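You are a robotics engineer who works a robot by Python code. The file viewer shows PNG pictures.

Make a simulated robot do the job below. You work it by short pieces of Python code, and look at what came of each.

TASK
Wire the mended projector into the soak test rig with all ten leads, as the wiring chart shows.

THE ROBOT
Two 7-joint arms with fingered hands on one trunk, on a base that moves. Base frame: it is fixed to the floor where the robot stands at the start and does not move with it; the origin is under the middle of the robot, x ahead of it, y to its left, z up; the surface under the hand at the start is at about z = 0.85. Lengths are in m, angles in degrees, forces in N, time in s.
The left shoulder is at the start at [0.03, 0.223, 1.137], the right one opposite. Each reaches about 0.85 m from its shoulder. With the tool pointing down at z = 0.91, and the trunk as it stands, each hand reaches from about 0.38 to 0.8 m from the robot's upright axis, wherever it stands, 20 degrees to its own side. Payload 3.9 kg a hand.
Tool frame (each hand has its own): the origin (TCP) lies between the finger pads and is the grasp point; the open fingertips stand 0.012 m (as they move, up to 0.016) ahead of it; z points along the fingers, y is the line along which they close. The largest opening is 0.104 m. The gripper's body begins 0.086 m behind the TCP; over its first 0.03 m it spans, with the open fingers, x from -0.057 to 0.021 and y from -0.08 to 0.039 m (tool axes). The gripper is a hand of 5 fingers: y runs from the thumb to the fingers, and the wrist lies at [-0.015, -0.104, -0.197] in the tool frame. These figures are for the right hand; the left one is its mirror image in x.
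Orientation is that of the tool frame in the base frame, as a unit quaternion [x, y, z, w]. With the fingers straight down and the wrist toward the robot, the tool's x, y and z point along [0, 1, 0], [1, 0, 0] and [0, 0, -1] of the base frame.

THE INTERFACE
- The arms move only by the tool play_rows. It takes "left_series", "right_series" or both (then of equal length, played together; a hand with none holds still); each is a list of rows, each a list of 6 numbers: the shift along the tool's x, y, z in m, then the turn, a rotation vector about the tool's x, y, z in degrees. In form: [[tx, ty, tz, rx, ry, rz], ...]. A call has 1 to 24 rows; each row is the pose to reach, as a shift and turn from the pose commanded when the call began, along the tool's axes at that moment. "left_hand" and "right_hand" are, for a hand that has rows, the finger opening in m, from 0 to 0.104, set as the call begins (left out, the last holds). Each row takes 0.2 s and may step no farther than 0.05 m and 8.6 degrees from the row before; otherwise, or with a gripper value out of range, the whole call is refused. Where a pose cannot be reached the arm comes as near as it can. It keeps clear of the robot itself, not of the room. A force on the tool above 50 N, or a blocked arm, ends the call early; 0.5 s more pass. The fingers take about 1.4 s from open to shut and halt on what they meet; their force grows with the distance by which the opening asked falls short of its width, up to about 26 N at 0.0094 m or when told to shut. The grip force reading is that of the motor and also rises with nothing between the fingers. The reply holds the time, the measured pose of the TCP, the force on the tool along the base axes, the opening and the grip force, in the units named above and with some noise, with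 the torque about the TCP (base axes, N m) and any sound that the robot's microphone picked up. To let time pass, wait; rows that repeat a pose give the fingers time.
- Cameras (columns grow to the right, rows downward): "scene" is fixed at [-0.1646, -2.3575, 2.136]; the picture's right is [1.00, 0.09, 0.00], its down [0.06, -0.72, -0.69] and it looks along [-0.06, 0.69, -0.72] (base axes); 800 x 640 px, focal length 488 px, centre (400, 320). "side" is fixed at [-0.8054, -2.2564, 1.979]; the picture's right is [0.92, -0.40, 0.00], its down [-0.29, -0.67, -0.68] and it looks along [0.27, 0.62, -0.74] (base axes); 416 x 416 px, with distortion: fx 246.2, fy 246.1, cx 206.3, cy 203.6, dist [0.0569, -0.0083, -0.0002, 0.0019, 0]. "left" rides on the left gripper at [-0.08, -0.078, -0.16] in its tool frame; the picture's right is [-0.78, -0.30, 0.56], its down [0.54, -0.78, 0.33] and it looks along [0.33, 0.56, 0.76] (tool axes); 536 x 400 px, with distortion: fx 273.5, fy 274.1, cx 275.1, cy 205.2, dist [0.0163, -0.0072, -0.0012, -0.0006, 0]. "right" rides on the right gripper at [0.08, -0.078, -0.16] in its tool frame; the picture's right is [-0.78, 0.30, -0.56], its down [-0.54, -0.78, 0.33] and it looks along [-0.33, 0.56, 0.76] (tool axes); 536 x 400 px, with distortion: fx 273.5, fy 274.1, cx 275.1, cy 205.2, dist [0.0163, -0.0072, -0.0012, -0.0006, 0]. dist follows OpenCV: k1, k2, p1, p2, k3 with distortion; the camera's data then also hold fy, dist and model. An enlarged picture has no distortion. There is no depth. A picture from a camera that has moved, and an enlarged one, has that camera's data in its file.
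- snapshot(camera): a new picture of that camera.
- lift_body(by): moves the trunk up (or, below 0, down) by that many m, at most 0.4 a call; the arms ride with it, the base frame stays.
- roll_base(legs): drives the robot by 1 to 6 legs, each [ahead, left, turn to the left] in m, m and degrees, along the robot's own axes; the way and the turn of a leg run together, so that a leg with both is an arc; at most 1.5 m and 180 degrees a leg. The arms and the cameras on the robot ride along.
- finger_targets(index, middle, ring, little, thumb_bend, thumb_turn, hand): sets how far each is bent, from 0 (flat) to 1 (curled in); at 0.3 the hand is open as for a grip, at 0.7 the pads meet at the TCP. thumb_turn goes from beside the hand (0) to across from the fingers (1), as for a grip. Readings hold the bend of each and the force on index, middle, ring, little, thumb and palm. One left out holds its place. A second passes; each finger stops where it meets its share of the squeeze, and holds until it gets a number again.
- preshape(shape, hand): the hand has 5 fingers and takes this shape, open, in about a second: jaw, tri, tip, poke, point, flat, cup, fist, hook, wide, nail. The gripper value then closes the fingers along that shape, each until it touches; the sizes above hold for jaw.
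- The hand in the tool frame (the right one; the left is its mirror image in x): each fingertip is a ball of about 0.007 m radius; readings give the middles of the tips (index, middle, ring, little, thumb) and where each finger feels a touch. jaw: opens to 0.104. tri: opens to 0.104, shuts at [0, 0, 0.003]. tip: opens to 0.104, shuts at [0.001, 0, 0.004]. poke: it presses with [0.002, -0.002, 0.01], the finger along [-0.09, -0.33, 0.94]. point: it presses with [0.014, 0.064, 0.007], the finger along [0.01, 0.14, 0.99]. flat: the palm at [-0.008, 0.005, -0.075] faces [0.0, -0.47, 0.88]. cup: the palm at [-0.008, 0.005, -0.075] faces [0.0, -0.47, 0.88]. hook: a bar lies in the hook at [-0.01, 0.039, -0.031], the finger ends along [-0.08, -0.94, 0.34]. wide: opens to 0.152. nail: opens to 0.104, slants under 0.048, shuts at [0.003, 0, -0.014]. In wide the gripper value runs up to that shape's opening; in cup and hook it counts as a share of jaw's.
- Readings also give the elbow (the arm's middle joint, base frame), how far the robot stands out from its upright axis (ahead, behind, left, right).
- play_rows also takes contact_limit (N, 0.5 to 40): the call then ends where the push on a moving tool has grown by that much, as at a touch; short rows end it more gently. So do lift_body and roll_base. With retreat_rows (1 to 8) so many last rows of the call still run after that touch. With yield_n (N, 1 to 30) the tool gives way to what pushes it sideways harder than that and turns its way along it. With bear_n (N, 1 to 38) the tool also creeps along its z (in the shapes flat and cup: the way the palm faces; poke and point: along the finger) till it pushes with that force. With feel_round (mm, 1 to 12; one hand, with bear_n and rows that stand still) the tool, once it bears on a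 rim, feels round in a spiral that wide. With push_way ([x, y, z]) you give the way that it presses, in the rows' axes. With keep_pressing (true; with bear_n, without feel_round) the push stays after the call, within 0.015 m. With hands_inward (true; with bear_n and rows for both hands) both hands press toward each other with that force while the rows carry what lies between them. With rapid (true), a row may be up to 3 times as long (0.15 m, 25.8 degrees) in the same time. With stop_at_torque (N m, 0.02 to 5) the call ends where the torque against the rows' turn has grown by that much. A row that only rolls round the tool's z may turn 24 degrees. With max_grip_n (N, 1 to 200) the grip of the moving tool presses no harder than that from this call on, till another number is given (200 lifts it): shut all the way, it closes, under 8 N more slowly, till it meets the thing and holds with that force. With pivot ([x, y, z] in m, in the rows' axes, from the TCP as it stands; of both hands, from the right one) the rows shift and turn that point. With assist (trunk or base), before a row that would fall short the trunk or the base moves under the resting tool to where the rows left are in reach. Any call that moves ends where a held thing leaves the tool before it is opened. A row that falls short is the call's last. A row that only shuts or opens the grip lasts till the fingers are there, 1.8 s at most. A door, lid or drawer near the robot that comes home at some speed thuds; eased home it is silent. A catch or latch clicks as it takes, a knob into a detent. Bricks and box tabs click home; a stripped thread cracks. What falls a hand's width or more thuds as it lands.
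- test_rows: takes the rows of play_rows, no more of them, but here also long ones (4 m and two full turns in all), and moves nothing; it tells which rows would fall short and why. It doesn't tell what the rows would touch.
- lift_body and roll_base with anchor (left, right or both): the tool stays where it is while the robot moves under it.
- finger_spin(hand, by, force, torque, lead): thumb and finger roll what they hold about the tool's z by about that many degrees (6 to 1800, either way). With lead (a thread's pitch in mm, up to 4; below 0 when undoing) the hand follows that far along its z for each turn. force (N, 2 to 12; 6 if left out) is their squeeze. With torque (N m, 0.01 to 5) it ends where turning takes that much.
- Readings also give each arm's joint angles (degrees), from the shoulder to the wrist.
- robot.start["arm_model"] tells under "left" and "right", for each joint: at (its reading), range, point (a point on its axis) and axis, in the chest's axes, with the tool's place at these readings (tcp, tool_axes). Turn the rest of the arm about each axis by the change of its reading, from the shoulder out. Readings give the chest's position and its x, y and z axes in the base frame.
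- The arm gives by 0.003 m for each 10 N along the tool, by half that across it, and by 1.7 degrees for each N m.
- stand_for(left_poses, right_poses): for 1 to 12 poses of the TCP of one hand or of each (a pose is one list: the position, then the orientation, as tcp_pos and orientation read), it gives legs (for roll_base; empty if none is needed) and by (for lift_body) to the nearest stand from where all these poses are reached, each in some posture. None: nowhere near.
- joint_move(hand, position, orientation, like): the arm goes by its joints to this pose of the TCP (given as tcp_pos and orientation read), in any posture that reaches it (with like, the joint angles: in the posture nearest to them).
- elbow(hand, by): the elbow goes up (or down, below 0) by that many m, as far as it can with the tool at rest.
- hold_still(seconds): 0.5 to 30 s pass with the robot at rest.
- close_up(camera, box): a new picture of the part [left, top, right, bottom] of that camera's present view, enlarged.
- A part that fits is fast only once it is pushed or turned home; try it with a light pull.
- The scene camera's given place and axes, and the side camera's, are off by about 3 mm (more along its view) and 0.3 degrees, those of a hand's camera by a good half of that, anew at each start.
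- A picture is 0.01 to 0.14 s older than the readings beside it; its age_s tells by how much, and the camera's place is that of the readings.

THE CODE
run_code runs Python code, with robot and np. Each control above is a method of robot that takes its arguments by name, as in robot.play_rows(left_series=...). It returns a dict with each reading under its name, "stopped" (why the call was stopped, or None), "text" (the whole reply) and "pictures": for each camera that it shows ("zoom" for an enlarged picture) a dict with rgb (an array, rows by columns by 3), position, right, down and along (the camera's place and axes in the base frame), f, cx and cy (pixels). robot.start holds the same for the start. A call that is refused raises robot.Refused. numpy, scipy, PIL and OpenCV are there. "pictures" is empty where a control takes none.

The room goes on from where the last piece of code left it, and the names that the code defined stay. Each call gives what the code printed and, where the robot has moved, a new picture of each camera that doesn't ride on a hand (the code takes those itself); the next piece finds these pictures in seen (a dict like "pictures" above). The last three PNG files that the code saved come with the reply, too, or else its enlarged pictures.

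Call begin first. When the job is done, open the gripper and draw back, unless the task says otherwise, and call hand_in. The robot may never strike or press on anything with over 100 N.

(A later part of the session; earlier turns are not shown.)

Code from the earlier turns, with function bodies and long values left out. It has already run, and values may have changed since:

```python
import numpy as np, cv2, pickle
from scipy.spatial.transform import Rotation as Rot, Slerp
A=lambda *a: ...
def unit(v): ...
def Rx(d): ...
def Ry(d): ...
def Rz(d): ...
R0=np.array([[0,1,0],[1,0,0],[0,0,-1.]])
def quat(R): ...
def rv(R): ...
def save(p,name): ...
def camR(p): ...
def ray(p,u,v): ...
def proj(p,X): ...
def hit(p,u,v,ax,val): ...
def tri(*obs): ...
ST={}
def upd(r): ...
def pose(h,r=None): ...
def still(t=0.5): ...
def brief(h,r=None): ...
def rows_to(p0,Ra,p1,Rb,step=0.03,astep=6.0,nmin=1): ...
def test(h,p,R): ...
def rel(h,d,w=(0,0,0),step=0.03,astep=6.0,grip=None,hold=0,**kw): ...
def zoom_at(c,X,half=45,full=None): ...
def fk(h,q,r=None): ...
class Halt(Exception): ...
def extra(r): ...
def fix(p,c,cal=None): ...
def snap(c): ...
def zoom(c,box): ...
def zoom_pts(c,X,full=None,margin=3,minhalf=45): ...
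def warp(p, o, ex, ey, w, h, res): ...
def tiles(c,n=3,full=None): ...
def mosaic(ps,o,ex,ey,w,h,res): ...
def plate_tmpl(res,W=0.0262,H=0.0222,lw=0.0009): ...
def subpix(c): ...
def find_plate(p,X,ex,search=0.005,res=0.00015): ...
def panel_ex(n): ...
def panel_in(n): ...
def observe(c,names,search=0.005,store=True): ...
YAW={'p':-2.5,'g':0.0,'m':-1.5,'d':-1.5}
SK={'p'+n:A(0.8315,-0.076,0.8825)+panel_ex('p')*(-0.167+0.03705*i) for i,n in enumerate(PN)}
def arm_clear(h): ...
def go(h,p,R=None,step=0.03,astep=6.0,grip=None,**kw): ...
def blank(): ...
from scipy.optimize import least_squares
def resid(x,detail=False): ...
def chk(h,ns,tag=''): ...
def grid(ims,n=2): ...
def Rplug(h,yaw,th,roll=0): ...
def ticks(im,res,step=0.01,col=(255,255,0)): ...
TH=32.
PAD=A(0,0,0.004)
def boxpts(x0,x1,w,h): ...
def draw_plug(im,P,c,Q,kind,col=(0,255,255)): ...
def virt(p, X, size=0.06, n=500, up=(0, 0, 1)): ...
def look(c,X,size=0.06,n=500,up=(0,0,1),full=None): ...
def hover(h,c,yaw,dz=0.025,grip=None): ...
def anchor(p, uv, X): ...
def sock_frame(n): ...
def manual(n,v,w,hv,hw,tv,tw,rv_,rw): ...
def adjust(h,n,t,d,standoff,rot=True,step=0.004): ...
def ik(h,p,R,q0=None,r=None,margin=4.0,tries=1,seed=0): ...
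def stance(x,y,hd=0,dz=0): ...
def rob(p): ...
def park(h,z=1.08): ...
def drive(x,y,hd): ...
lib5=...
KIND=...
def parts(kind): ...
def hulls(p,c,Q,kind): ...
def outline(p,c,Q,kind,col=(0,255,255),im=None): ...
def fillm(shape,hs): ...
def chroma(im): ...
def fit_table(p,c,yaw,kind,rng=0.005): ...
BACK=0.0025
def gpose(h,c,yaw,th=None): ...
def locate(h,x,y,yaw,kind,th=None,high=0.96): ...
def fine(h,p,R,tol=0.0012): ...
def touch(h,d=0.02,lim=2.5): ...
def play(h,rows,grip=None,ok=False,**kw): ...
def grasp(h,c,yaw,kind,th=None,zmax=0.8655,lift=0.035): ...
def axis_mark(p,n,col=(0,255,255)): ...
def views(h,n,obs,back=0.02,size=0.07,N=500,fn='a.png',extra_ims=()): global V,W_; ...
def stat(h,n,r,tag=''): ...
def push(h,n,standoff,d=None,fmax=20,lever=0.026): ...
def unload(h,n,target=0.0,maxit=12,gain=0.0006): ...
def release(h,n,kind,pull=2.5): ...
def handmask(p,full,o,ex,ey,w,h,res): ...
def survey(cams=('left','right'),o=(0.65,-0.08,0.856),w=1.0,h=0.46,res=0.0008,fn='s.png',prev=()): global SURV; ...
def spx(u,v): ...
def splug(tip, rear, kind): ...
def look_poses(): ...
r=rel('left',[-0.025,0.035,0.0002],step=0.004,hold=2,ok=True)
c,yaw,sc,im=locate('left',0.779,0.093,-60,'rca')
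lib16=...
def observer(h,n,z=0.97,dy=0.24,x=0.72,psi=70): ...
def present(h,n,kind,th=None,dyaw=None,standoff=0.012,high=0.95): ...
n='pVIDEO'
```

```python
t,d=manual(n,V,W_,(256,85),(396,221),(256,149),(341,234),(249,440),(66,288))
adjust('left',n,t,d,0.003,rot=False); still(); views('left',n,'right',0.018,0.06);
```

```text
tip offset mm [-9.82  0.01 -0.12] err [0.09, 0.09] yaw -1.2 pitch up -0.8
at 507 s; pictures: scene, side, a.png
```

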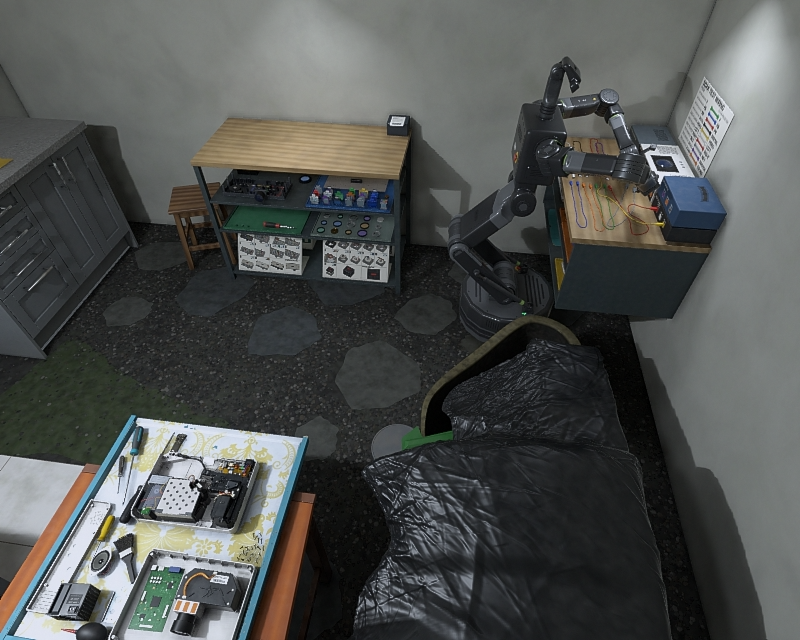

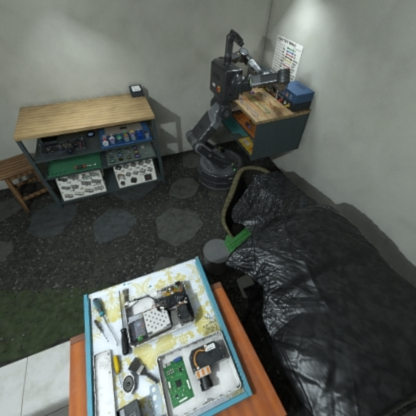

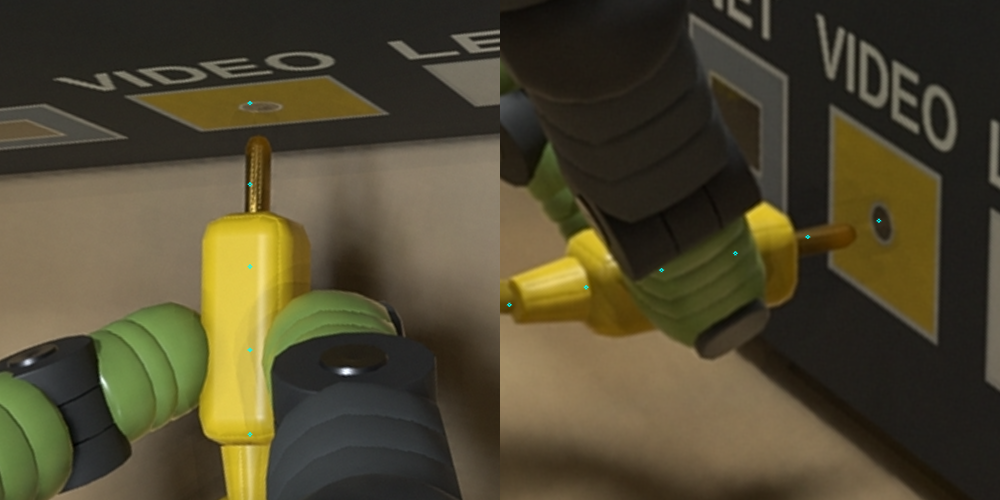

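```python
ok=push('left',n,0.0036); print(ok)
if ok: release('left',n,'rca')
views('left',n,'right',0.015,0.07,400);
if ok:
    go('left',[0.70,-0.02,1.04],Rplug('left',-50,20)); rel('right',[0,0,0.05]); look_poses(); survey()
```

```text
enter [-24.3   1.8   7.2] F [-2.1  0.7  0.4] grip 21.6 0.006
   push [-24.    1.1   7.6] F [-4.   2.1  1. ] grip 25.5 0.0055
   push [-21.9   0.5   6.3] F [-6.7  2.2  1.2] grip 26.8 0.0055
   push [-20.4  -1.1   8.3] F [-9.5  2.   1.7] grip 26.5 0.0054
   push [-19.8   0.1   9.1] F [-9.9  1.2  1.8] grip 26.3 0.0054
  >> heard: snap
   push [-17.2   0.6   7.6] F [-11.4   1.4   2.6] grip 26.6 0.0054
   seat [-17.2   0.3   7.5] F [-13.4   0.5   2.2] grip 26.3 0.0054
True
   at 2.5 N: [-20.   -0.7   7.4] [ 2.1 -0.2 -0.1]
   at 0.0 N: [-17.5  -0.2   8.3] [-0.5 -0.4  1.3]
  >> right hand out of reach, approached as far as the arm can: row 2 (row 2: joint 3, 5 at its end (1 is at the shoulder); short by 0.011 m and 5.0 degrees)
Traceback (most recent call last):
  File "code67", line 6, in <module>
    go('left',[0.70,-0.02,1.04],Rplug('left',-50,20)); rel('right',[0,0,0.05]); look_poses(); survey()
                                                                                ~~~~~~~~~~^^
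Halt: out of reach
at 538 s; pictures: scene, side, a.png
```

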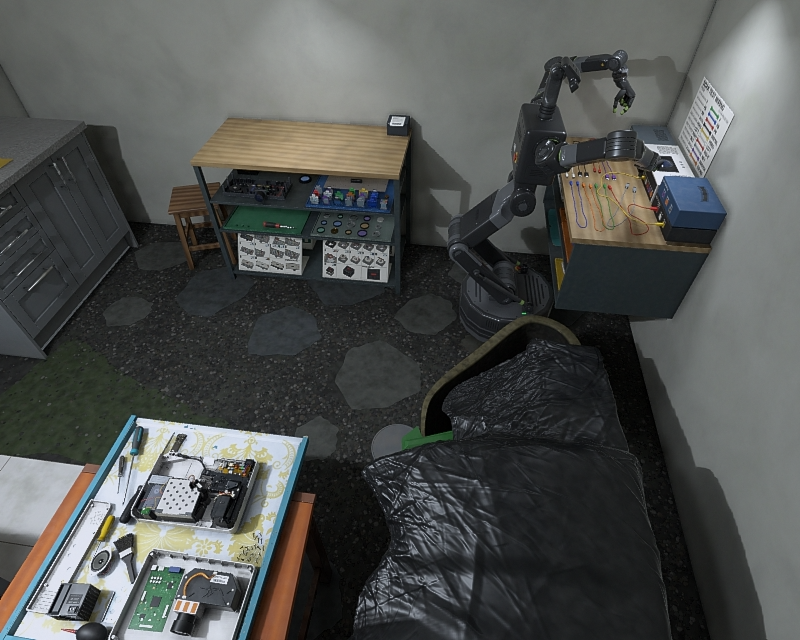

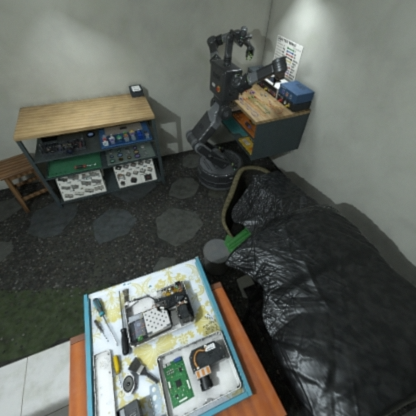

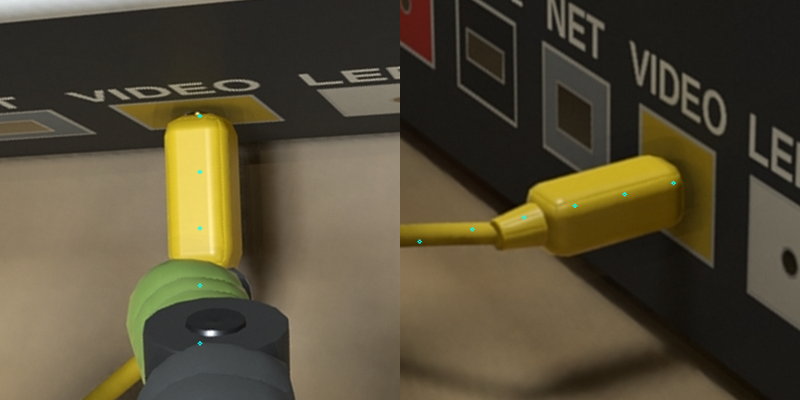

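```python
print(ST['right_joint angles'],ST['right_elbow']); brief('right')
q=A(ST['right_joint angles'])
p=A(0.68,-0.38,1.10); R=Ry(-5)@R0
e,q2=ik('right',p,R,[110,45,-100,125,-120,75,-100]); print(e,q2)
path=np.array([fk('right',q+(q2-q)*s)[0][7] for s in np.linspace(0,1,9)]); print(np.round(path,3))
```

```text
[141.8, 42.8, -147.5, 118.0, -159.0, -7.0, -83.3] [0.4481, -0.6956, 1.3343]
right p [ 0.7046 -0.3486  1.0456] rot [ 16.4 -17.3  52.6] F [1.1, -0.5, 0.4] T [0.03, 0.0, 0.01] gap 0.0184 gf 0.1 ff [0.1, 0.1, 0.0, 0.1, 0.1, 0.0] stop None
7.276338751853551e-05 [ 120.1418   43.1925  -93.2484  125.0168 -106.4368   85.0144  -97.4467]
[[ 0.703 -0.346  1.046]
 [ 0.726 -0.33   1.066]
 [ 0.742 -0.322  1.082]
 [ 0.751 -0.321  1.094]
 [ 0.753 -0.326  1.101]
 [ 0.746 -0.335  1.103]
 [ 0.731 -0.347  1.102]
 [ 0.708 -0.362  1.101]
 [ 0.68  -0.38   1.1  ]]
at 538 s; pictures: none, as the robot has not moved
```

```python
lib17=r'''
QH=[115,50,-100,125,-110,75,-100]
def jgo(h,p,R,like=None,zmin=1.0):
    p=A(p); q=A(ST[h+'_joint angles']); e,q2=ik(h,p,R,QH if like is None else like)
    if e>1: raise Halt('jgo: no ik')
    path=np.array([fk(h,q+(q2-q)*s)[0][7] for s in np.linspace(0,1,11)])
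    bad=(path[:,2]<min(zmin,path[0,2]-0.005,p[2]-0.005))|((path[:,0]>0.775)&(path[:,2]<1.06))|(path[:,0]>0.88)|(path[:,1]>0.3)
    if bad[1:].any(): print(np.round(path,3)); raise Halt('jgo: path')
    r=upd(robot.joint_move(hand=h,position=p.tolist(),orientation=quat(R),like=[float(x) for x in q2])); e=extra(r)
    if e: print('  >>',e)
    if r['stopped'] or 'leant' in e: raise Halt(e)
def home(h):
    s=1 if h=='left' else -1; hd=ST['robot x, y, heading'][2]; p,R=pose(h)
    if p[2]<1.02: go(h,[min(p[0],0.74),p[1],1.03],R)
    jgo(h,rob([0.42,0.31 if h=='left' else -0.15,1.13]),Rz(hd)@Ry(10)@Rx(-8*s)@R0)
def look_poses():
    home('left'); home('right'); still()
'''
open('lib17.py','w').write(lib17); exec(lib17)
home('right'); print(ST['right_joint angles']); still(); survey();
```

```text
[119.8, 49.4, -87.7, 115.2, -86.5, 86.2, -109.6]
at 542 s; pictures: scene, side, s.png
```

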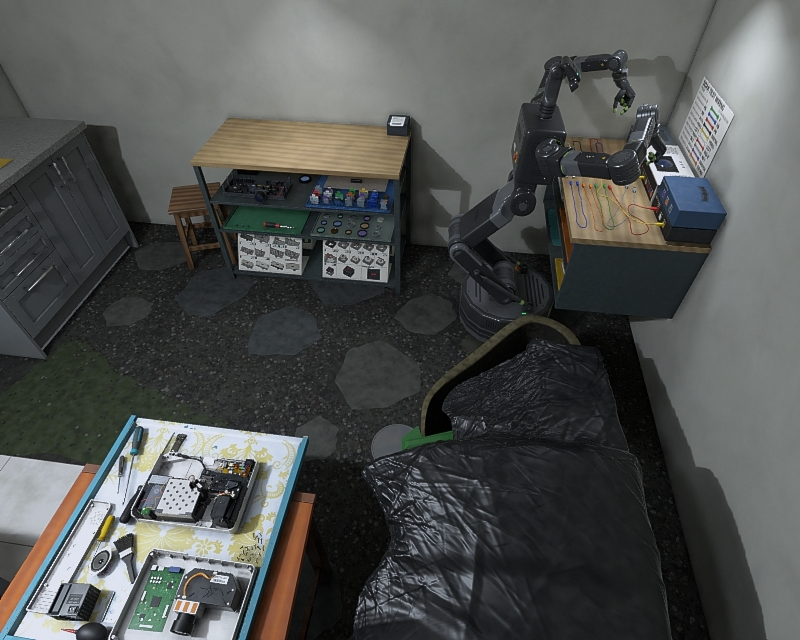

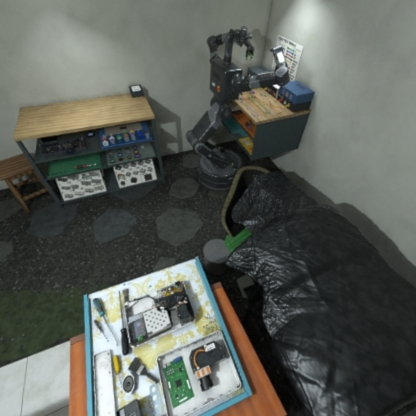

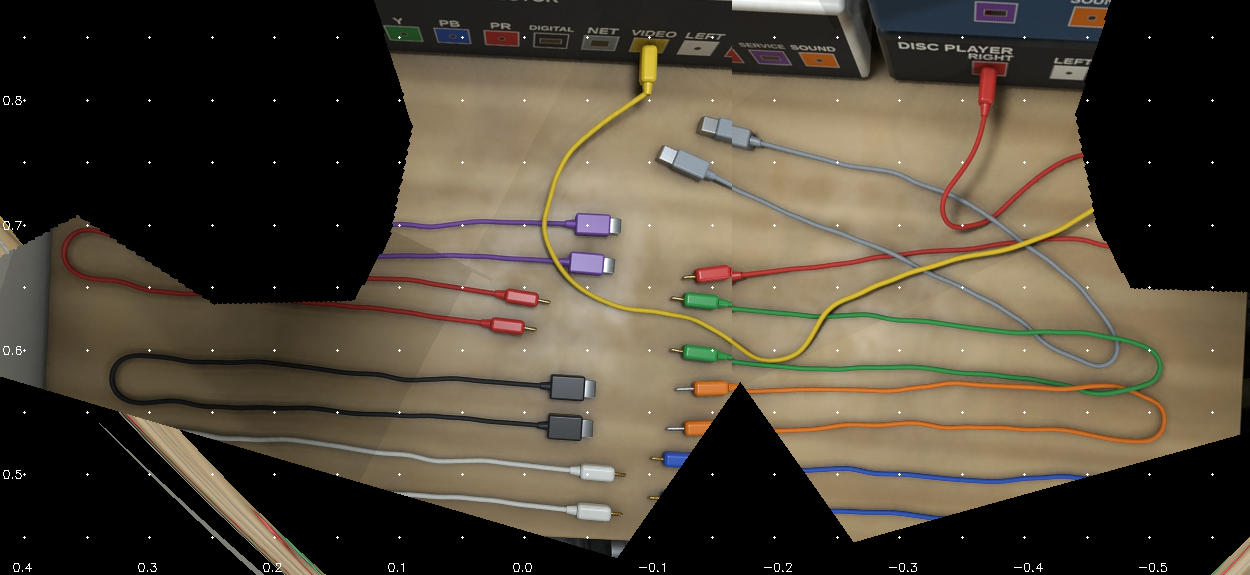

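```python
def flushview(h,ns,y,z=0.99,th=22,u=-0.028,N=300):
    n0=ns[0]; a=panel_in(n0); S=SK[n0]; R=Rplug(h,YAW[n0[0]],th)
    p=S+a*u+sock_frame(n0)[:,1]*(y-S[1]); p[2]=z
    go(h,p-a*0.03+A(0,0,0.03),R); go(h,p,R); still(); f=snap(h)
    print('camera off the panel mm %.1f'%((S-f['position'])@a*1000))
    return [look(h,SK[n]-a*0.008,0.04,N,up=a,full=f) for n in ns]
ims=flushview('left',['pVIDEO'],-0.03,z=0.94,N=500); save(grid(ims,1),'a.png')
```

```text
camera off the panel mm 14.2
at 549 s; pictures: scene, side, a.png
```

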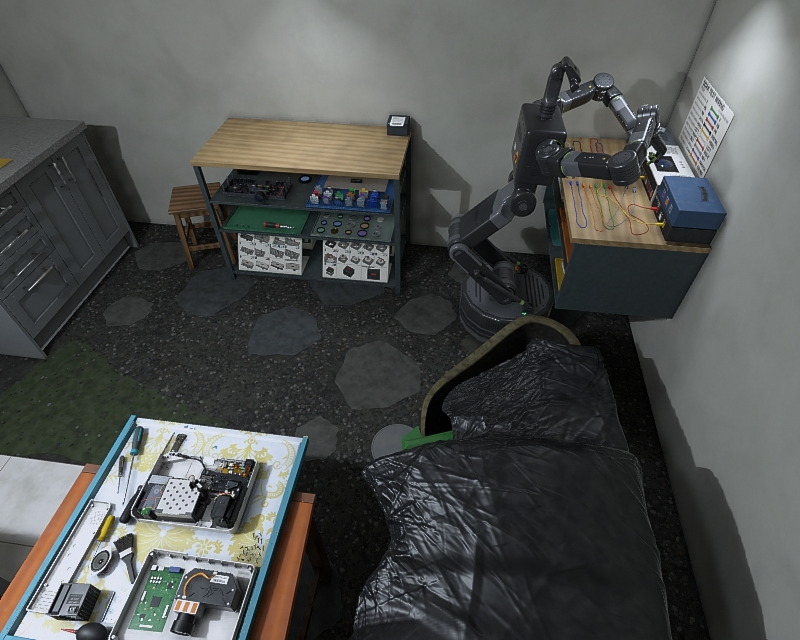

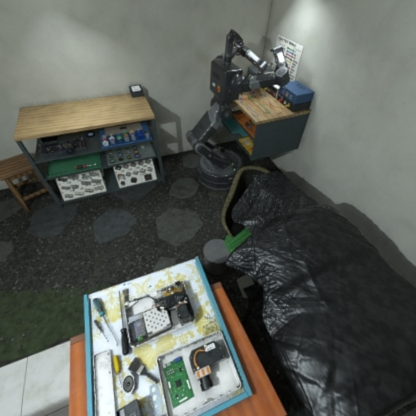

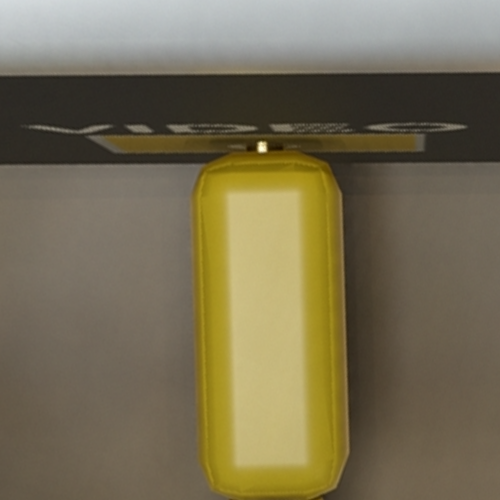

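```python
n='pVIDEO'; a=panel_in(n); S=SK[n]; F=sock_frame(n)
R=Rplug('left',YAW['p']+1,24); g=S-a*(0.001+0.0165)+A(0,0,0.0005)-R@PAD+A(0,0,0.002)
go('left',g+A(0,0,0.03),R,grip=0.021,step=0.015); go('left',g+A(0,0,0.012),R,step=0.005); fine('left',g+A(0,0,0.012),R)
go('left',g,R,step=0.002,contact_limit=3,ok=True); stat('left',n,still(),'astride')
ims=[look('left',S-a*0.008,0.04,400,up=a)]
play('left',[[0]*6]*4,0.0); stat('left',n,still(),'shut'); ims.append(look('left',S-a*0.008,0.04,400,up=a))
for i in range(10):
    r=rel('left',a*0.002,step=0.001,hold=2,ok=True); f=stat('left',n,r,'push')
    if f[0]<-14: break
ims.append(look('left',S-a*0.008,0.04,400,up=a))
unload('left',n,-1.0); play('left',[[0]*6]*4,0.02); still(); ims.append(look('left',S-a*0.008,0.04,400,up=a))
save(grid(ims,4),'a.png')
```

```text
astride [-18.9  -0.4   5.3] F [-0.  -0.  -0.1] grip 0.0 0.019
   shut [-18.5   0.1   5.3] F [1.4 1.2 0.3] grip 25.7 0.0039
   push [-17.9   1.4   6.4] F [-2.8  1.6 -0. ] grip 26.0 0.0039
   push [-17.6   1.3   6.2] F [-5.8  1.5  0.8] grip 26.5 0.0039
   push [-16.9   0.6   6.1] F [-7.2  0.5  0.4] grip 25.5 0.0036
   push [-16.4   0.6   6.3] F [-11.8   0.2   0.3] grip 25.3 0.0036
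   push [-15.6   1.5   6.4] F [-14.3  -0.1   0.6] grip 25.3 0.0036
   at -1.0 N: [-18.3   0.4   6.1] [-0.8 -0.7 -0.1]
at 570 s; pictures: scene, side, a.png
```

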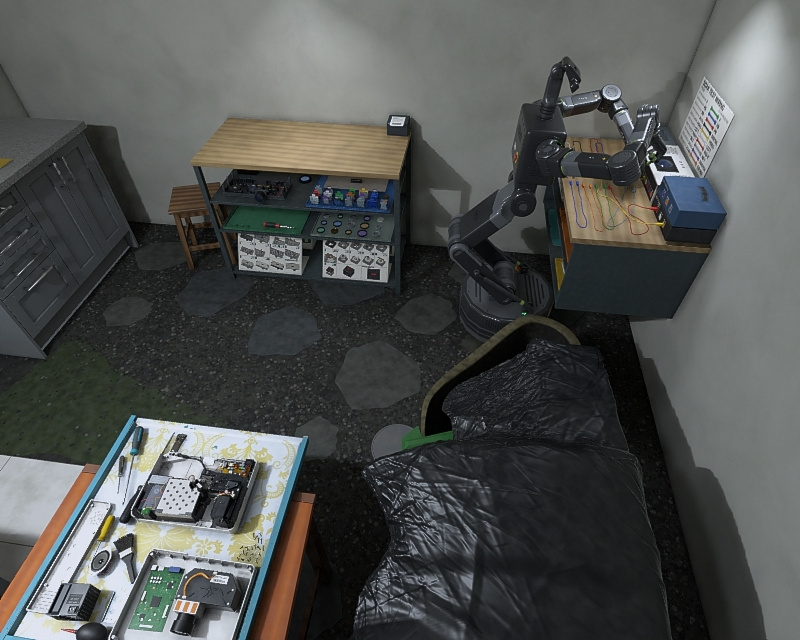

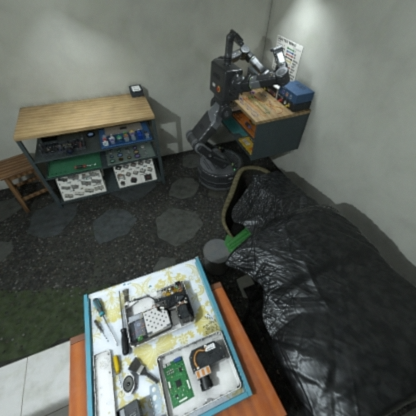

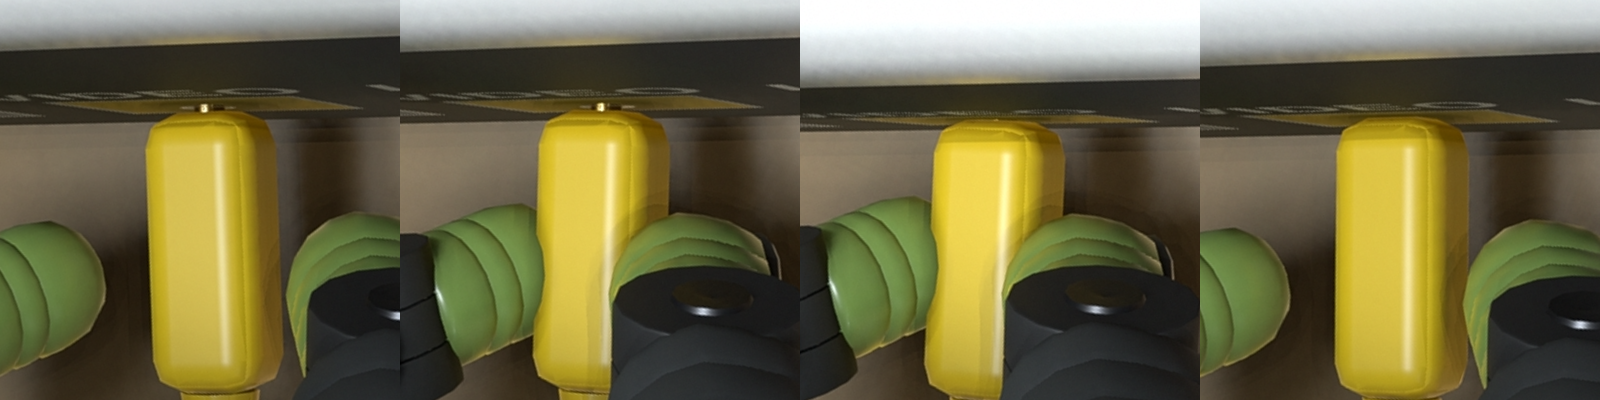

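```python
lib18=r'''
def seat(h,n,ft=13):
    a=panel_in(n); f=sock_frame(n).T@A(still()[h+'_mean force'])
    for i in range(12):
        if f[0]<-ft: break
        r=rel(h,a*(0.003 if f[0]>-7 else 0.0015),step=0.001,hold=2,ok=True); f=sock_frame(n).T@A(r[h+'_mean force'])
    stat(h,n,ST,'seated')
def release(h,n,kind,pull=0):
    a=panel_in(n)
    if pull: unload(h,n,pull); seat(h,n)
    unload(h,n,-2.0)
    play(h,[[0]*6]*4,KIND[kind][1]+0.008); still()
    im=look(h,SK[n]-a*0.008,0.04,400,up=a)['rgb']
    rel(h,-a*0.005+A(0,0,0.022),step=0.006); rel(h,-a*0.02+A(0,0,0.035),step=0.02); still()
    return im
def astride(h,n,kind,th=25):
    a=panel_in(n); S=SK[n]; s=1 if h=='left' else -1
    R=Rplug(h,YAW[n[0]]+s,th); g=S-a*0.017+A(0,0,0.0025)-R@PAD
    go(h,g-a*0.04+A(0,0,0.08),R,grip=KIND[kind][1]+0.009); go(h,g-a*0.005+A(0,0,0.03),R,step=0.015); go(h,g+A(0,0,0.014),R,step=0.005); fine(h,g+A(0,0,0.014),R)
    r=go(h,g,R,step=0.002,contact_limit=3,ok=True)
    if r['stopped']: raise Halt('touched on the way down')
    still(); return look(h,S-a*0.008,0.04,400,up=a)['rgb']
def reseat(h,n,kind,th=25):
    im=astride(h,n,kind,th); play(h,[[0]*6]*4,0.0); seat(h,n); return [im,release(h,n,kind)]
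'''
open('lib18.py','w').write(lib18); exec(lib18)
rel('left',-a*0.005+A(0,0,0.022),step=0.006); rel('left',-a*0.02+A(0,0,0.035),step=0.02); home('left')
go('right',[0.70,-0.42,1.03],Rplug('right',40,25))
ims=reseat('right','dRIGHT','rca',26)+reseat('right','dVIDEO','rca',26)
save(grid(ims,4),'a.png')
```

```text
Traceback (most recent call last):
  File "code72", line 30, in <module>
    ims=reseat('right','dRIGHT','rca',26)+reseat('right','dVIDEO','rca',26)
        ~~~~~~^^^^^^^^^^^^^^^^^^^^^^^^^^^
Halt: right arm near stack {'stack': 0.103, 'proj': 0.141, 'table': 0.197, 'lwall': 0.675, 'fwall': 0.306}
at 586 s; pictures: scene, side
```

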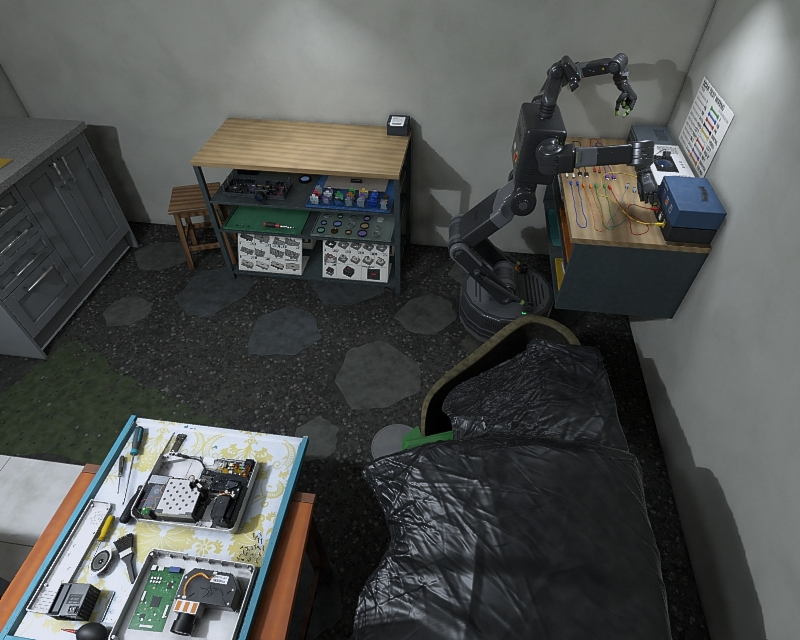

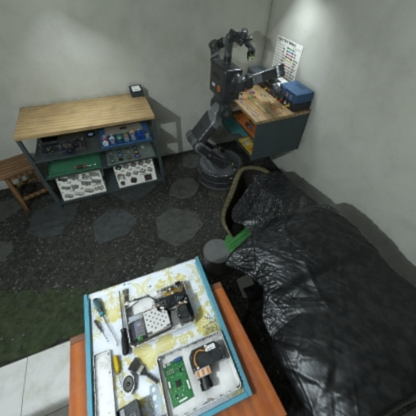

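```python
lib5=lib5.replace("(0.092 if k=='lwall' else 0.105)","(0.092 if k=='lwall' else 0.105 if k=='table' else 0.08)"); open('lib5.py','w').write(lib5); exec(lib5)
ims=reseat('right','dRIGHT','rca',27)+reseat('right','dVIDEO','rca',27)
save(grid(ims,4),'a.png'); print(arm_clear('right'))
```

```text
!! off by 0.0036 m 0.5 deg
   seated [-16.3  -0.8   6.2] F [-14.3  -2.8  -0.2] grip 27.7 0.0043
   at -2.0 N: [-19.3   0.3   5.1] [-1.8 -1.2  0.2]
  !! off by 0.0070 m 0.1 deg
   seated [-11.5  -2.   17.4] F [-14.2  -2.5   7.9] grip 26.0 0.0037
   at -2.0 N: [-13.4  -2.3  16.3] [-2.1 -4.5  7.6]
{'stack': 0.139, 'proj': 0.223, 'table': 0.232, 'lwall': 0.792, 'fwall': 0.328}
at 645 s; pictures: scene, side, a.png
```

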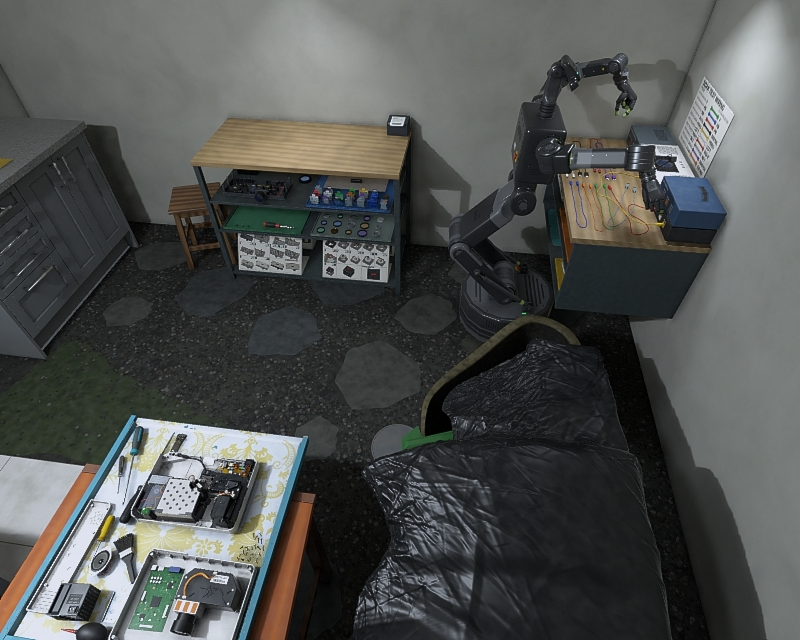

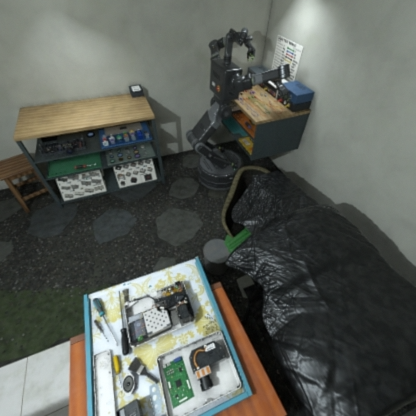

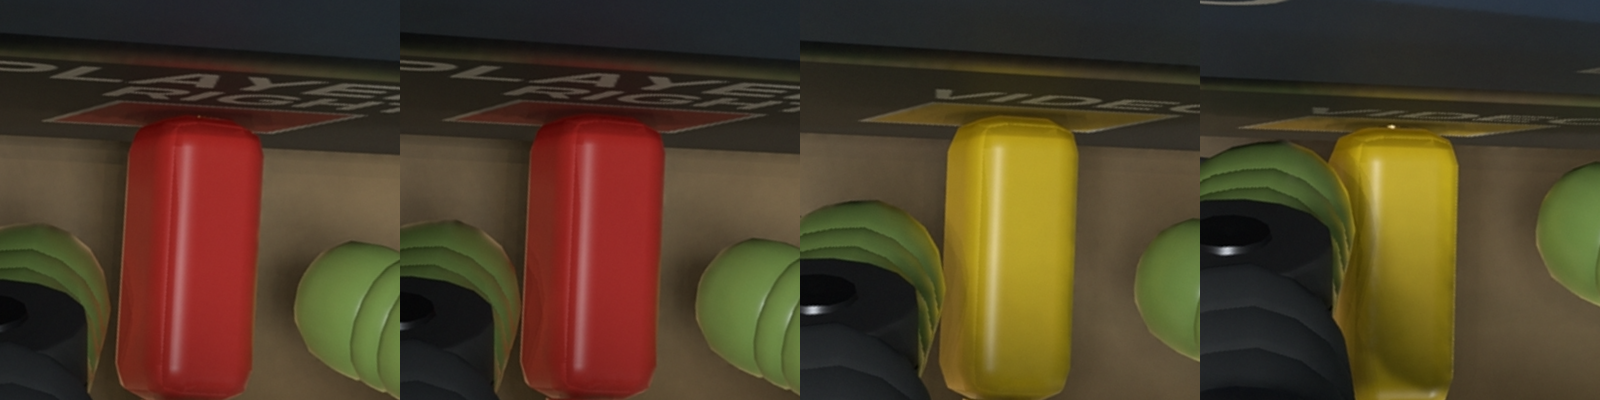

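```python
n='dVIDEO'; a=panel_in(n); S=SK[n]; F=sock_frame(n)
R=Rplug('right',YAW['d']-1,27); g=S-a*0.017+A(0,0,0.0025)-R@PAD
go('right',g+F@A(-0.002,0.012,0.035),R,step=0.01); still(); stat('right',n,ST); print(ST['right_joint angles'],ST['right_mean force'])
i1=look('right',S-a*0.012,0.05,500,up=a); i2=look('scene',S-a*0.02,0.07,500); i3=look('left',S-a*0.02,0.07,500)
save(grid([i1,axis_mark(i2,n)]),'a.png')
```

```text
[-20.1  12.3  41.5] F [-0.1 -0.2 -0.4] grip 0.0 0.0198
[108.3, 24.6, -124.0, 98.7, -111.8, 92.6, -3.1] [-0.15, -0.19, -0.37]
at 647 s; pictures: scene, side, a.png
```

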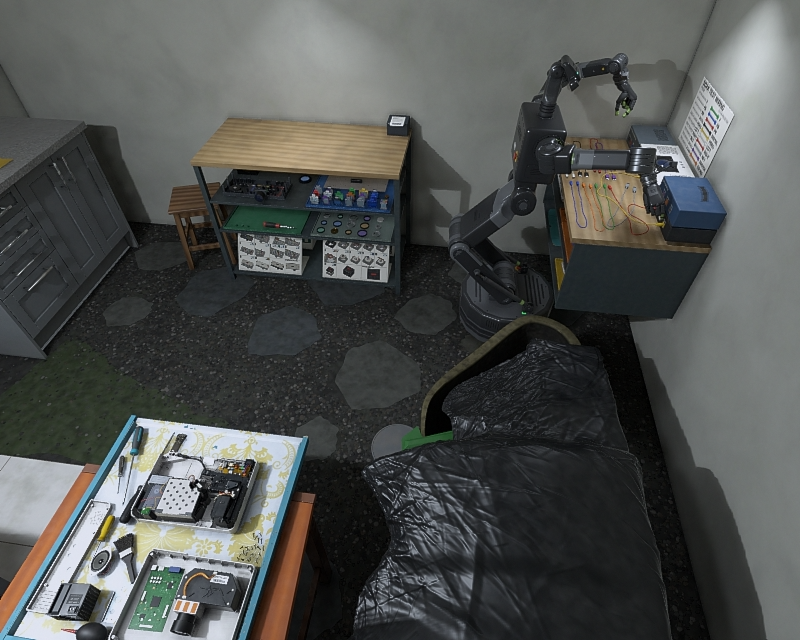

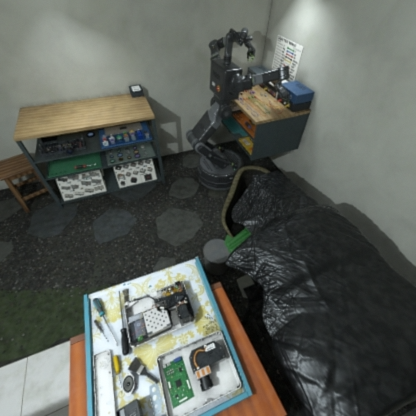

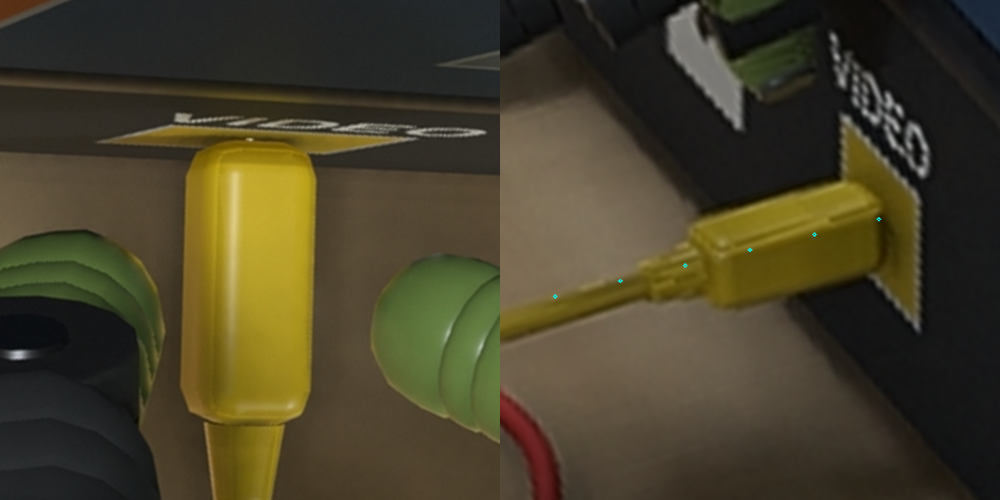

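```python
lib18=lib18[:lib18.index('def astride')]+r'''
def astride(h,n,kind,th=27,extra_open=0.012,dy=0.0):
    a=panel_in(n); S=SK[n]; s=1 if h=='left' else -1; F=sock_frame(n)
    R=Rplug(h,YAW[n[0]]+s,th); g=S-a*0.0175+A(0,0,0.002)-R@PAD+F[:,1]*dy
    if np.linalg.norm(pose(h)[0]-g)>0.06: go(h,g-a*0.04+A(0,0,0.08),R)
    go(h,g-a*0.003+A(0,0,0.032),R,step=0.015,grip=KIND[kind][1]+extra_open); go(h,g+A(0,0,0.024),R,step=0.004); fine(h,g+A(0,0,0.024),R)
    r=rel(h,[0,0,-0.024],step=0.002,contact_limit=2.5,ok=True); r2=still(); f=stat(h,n,r2,'astride')
    im=look(h,S-a*0.008,0.04,400,up=a)['rgb']
    if r['stopped'] or np.linalg.norm(f)>1.5 or abs(pose(h)[0][2]-g[2])>0.003:
        save(im,'a.png'); raise Halt('touched on the way down')
    return im
def reseat(h,n,kind,th=27,**kw):
    im=astride(h,n,kind,th,**kw); play(h,[[0]*6]*4,0.0); seat(h,n); return [im,release(h,n,kind)]
'''
open('lib18.py','w').write(lib18); exec(lib18)
ims=reseat('right','dVIDEO','rca',27,extra_open=0.016,dy=0.001)
save(grid(ims,2),'a.png')
```

```text
astride [-20.9  -1.5   5. ] F [ 0.1  0.1 -0.1] grip 0.0 0.0267
   seated [-17.2   0.2   5.8] F [-13.6  -0.5   0.5] grip 25.7 0.0052
   at -2.0 N: [-19.9   0.3   5.5] [-2.8 -0.1  0.3]
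at 668 s; pictures: scene, side, a.png
```

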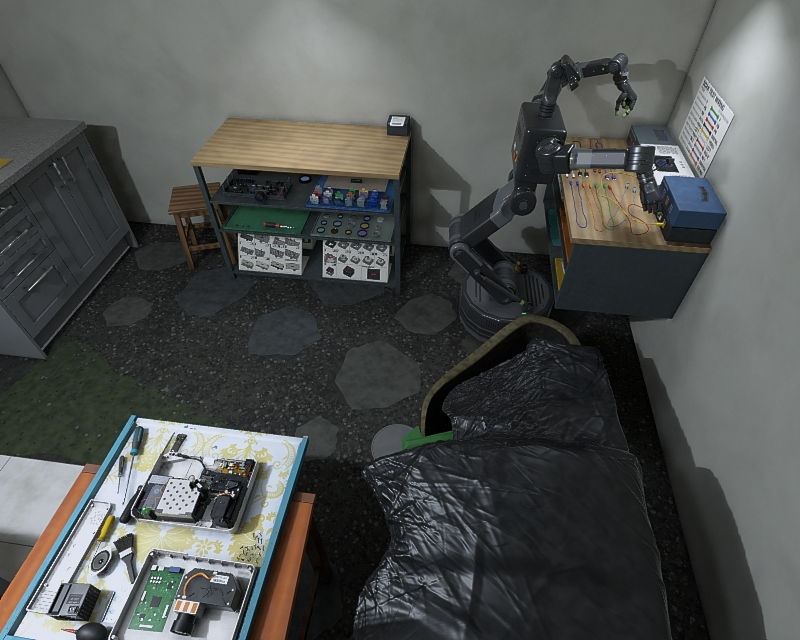

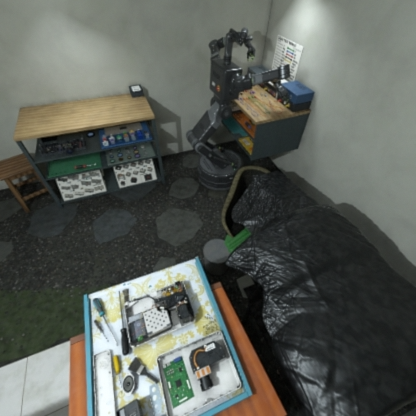

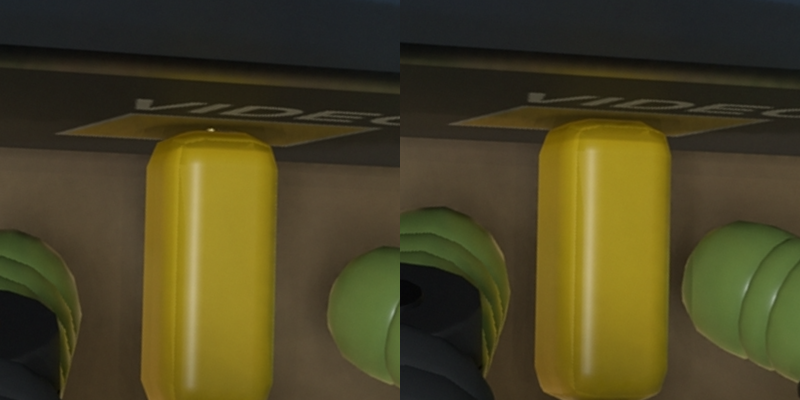

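```python
go('right',[0.72,-0.46,1.03],Rplug('right',30,25)); home('right')
drive(0.25,-0.24,28); print(ST['left_elbow'],arm_clear('left'),arm_clear('right'))
c,yaw,sc,im=locate('right',0.749,-0.131,68,'net'); save(grid([im,look('right',c,0.14,400,up=(1,0,0))]),'a.png'); print(ST['right_joint angles'],arm_clear('right'))
```

```text
base [0.2498, -0.2395, 27.9] 
[0.1263, 0.2903, 1.2169] {'stack': 0.71, 'proj': 0.523, 'table': 0.404, 'lwall': 0.125, 'fwall': 0.601} {'stack': 0.301, 'proj': 0.371, 'table': 0.319, 'lwall': 0.646, 'fwall': 0.353}
  !! off by 0.0043 m 0.3 deg
  !! off by 0.0038 m 0.2 deg
located [ 0.7456 -0.1326  0.856 ] yaw 65.8 score 0.73
[92.1, 38.7, -110.5, 126.4, -149.1, 88.9, -22.3] {'stack': 0.176, 'proj': 0.206, 'table': 0.17, 'lwall': 0.61, 'fwall': 0.319}
at 683 s; pictures: scene, side, a.png
```

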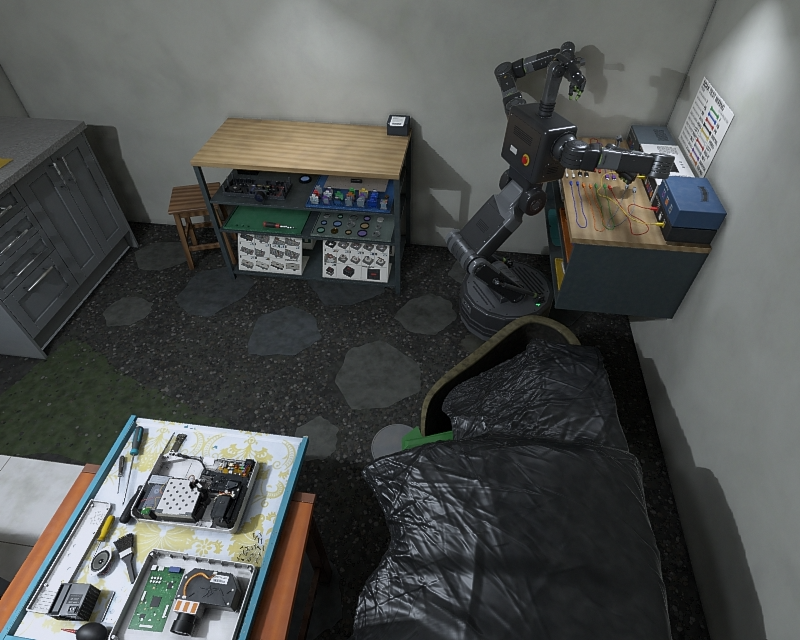

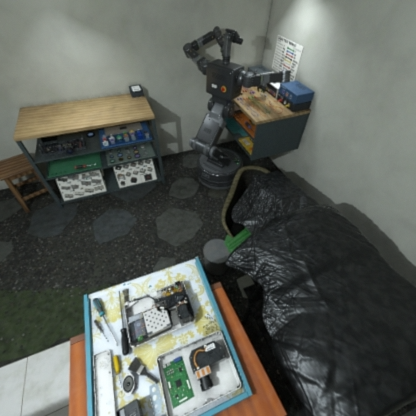

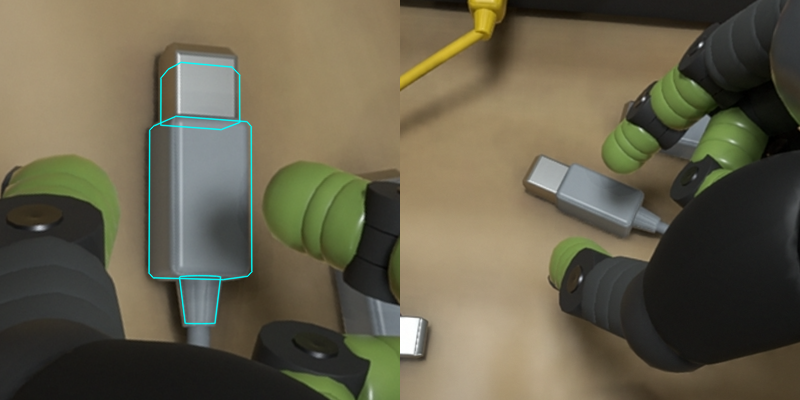

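```python
KIND['net']=(0.027,0.015,0.012,0.013,0.0117,0.008)
ims=grasp('right',c,yaw,'net')
n='pNET'
go('right',[0.73,-0.11,0.94],Rplug('right',35,TH))
present('right',n,'net',high=0.925); print(arm_clear('right'))
views('right',n,'scene',0.028,0.08); save(grid(ims),'b.png')
```

```text
touch z 0.8617 err mm [ 2.5 -1.7] dyaw -2.0 score 0.64 ff [0.1, 0.0, 0.0, 0.0, 0.3, 0.0]
  again z 0.8626
held gap 0.0106 ff [11.1, 0.0, 0.1, 0.1, 11.2, 0.0] None
presented [88.7, -6.4, -107.4, 51.4, -109.5, 113.9, 9.7] 10.7 0.0114
{'stack': 0.222, 'proj': 0.134, 'table': 0.163, 'lwall': 0.353, 'fwall': 0.321}
at 707 s; pictures: scene, side, a.png, b.png
```

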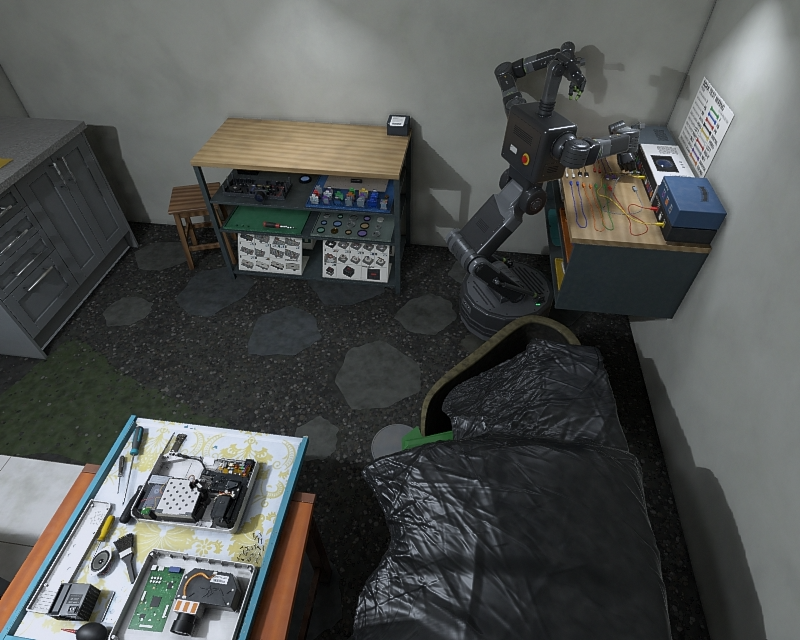

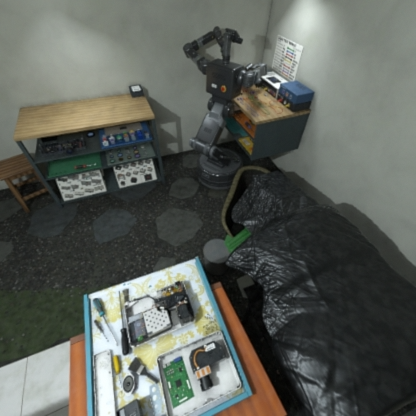

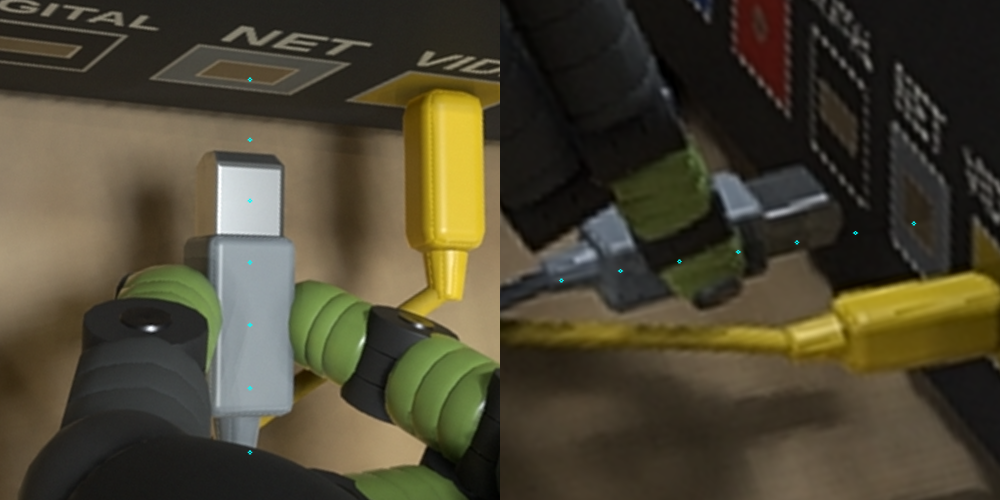

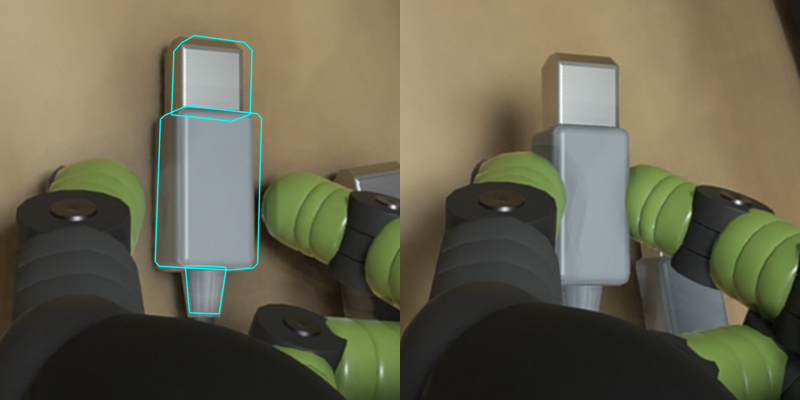

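```python
lib19=r'''
def mpoint(kind,name):
    # name: part(N nose at taper, F body front, B body back) + side(L,R,C) + level(T,B,C); or 'tip','boot'
    L,W,H,l,w,h=KIND[kind]
    if name=='tip': return A(L/2+l,0,0)
    if name=='boot': return A(-L/2-0.008,0,0)
    x={'N':L/2+l-0.0018,'F':L/2-0.0003,'B':-L/2+0.0003}[name[0]]; ww,hh=(w,h) if name[0]=='N' else (W-0.0006,H-0.0006)
    return A(x,{'L':1,'R':-1,'C':0}[name[1]]*ww/2,{'T':1,'B':-1,'C':0}[name[2]]*hh/2)
def corners(n,kind,hv,pv,hw,pw,v=None,w=None):
    global LASTFIT
    S=SK[n]; F=sock_frame(n); v=anchor(v or V,hv,S); w=anchor(w or W_,hw,S); L=KIND[kind]
    def un(x): return S+F@(x[:3]*1e-3),F@Rot.from_rotvec(x[3:],degrees=True).as_matrix()
    def f(x):
        c,Q=un(x); out=[]
        for p,pts in((v,pv),(w,pw)):
            sc=np.linalg.norm(S-p['position'])/p['f']*1000
            for k,uv in pts.items(): out+=list((proj(p,c+Q@mpoint(kind,k))-A(uv))*sc)
        return np.r_[out,x[3:]*[0.04,0.01,0.01]]
    s=least_squares(f,A(-35,0,0,0,0,0)); c,Q=un(s.x); t=c+Q@mpoint(kind,'tip'); d=Q[:,0]
    print('tip offset mm',np.round(F.T@(t-S)*1000,2),'roll %.1f pitch up %.1f yaw %.1f'%(s.x[3],-s.x[4],s.x[5]),'res',np.round(np.abs(s.fun[:-3]).max(),2))
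    LASTFIT=[outline(p,c,Q,kind) for p in(v,w)]
    return t,d,s.x[3]
'''
open('lib19.py','w').write(lib19); exec(lib19)
t,d,roll=corners(n,'net',(249,71),dict(NLT=(219,166),NRT=(282,168),FRT=(291,240),BLT=(218,412),BRT=(290,413)),(420,213),dict(NLT=(299,166),NRT=(329,196),BRT=(108,262),BRB=(112,310),BLT=(82,226)))
old=LASTFIT
adjust('right',n,t,d,0.003,rot=False); still(); print(ST['right_joint angles']); views('right',n,'scene',0.02,0.07,extra_ims=old);
```

```text
tip offset mm [-15.08   3.27   3.36] roll 4.7 pitch up 6.8 yaw 2.6 res 1.53
[87.4, -5.5, -104.3, 49.9, -113.9, 114.6, 7.1]
at 711 s; pictures: scene, side, a.png
```

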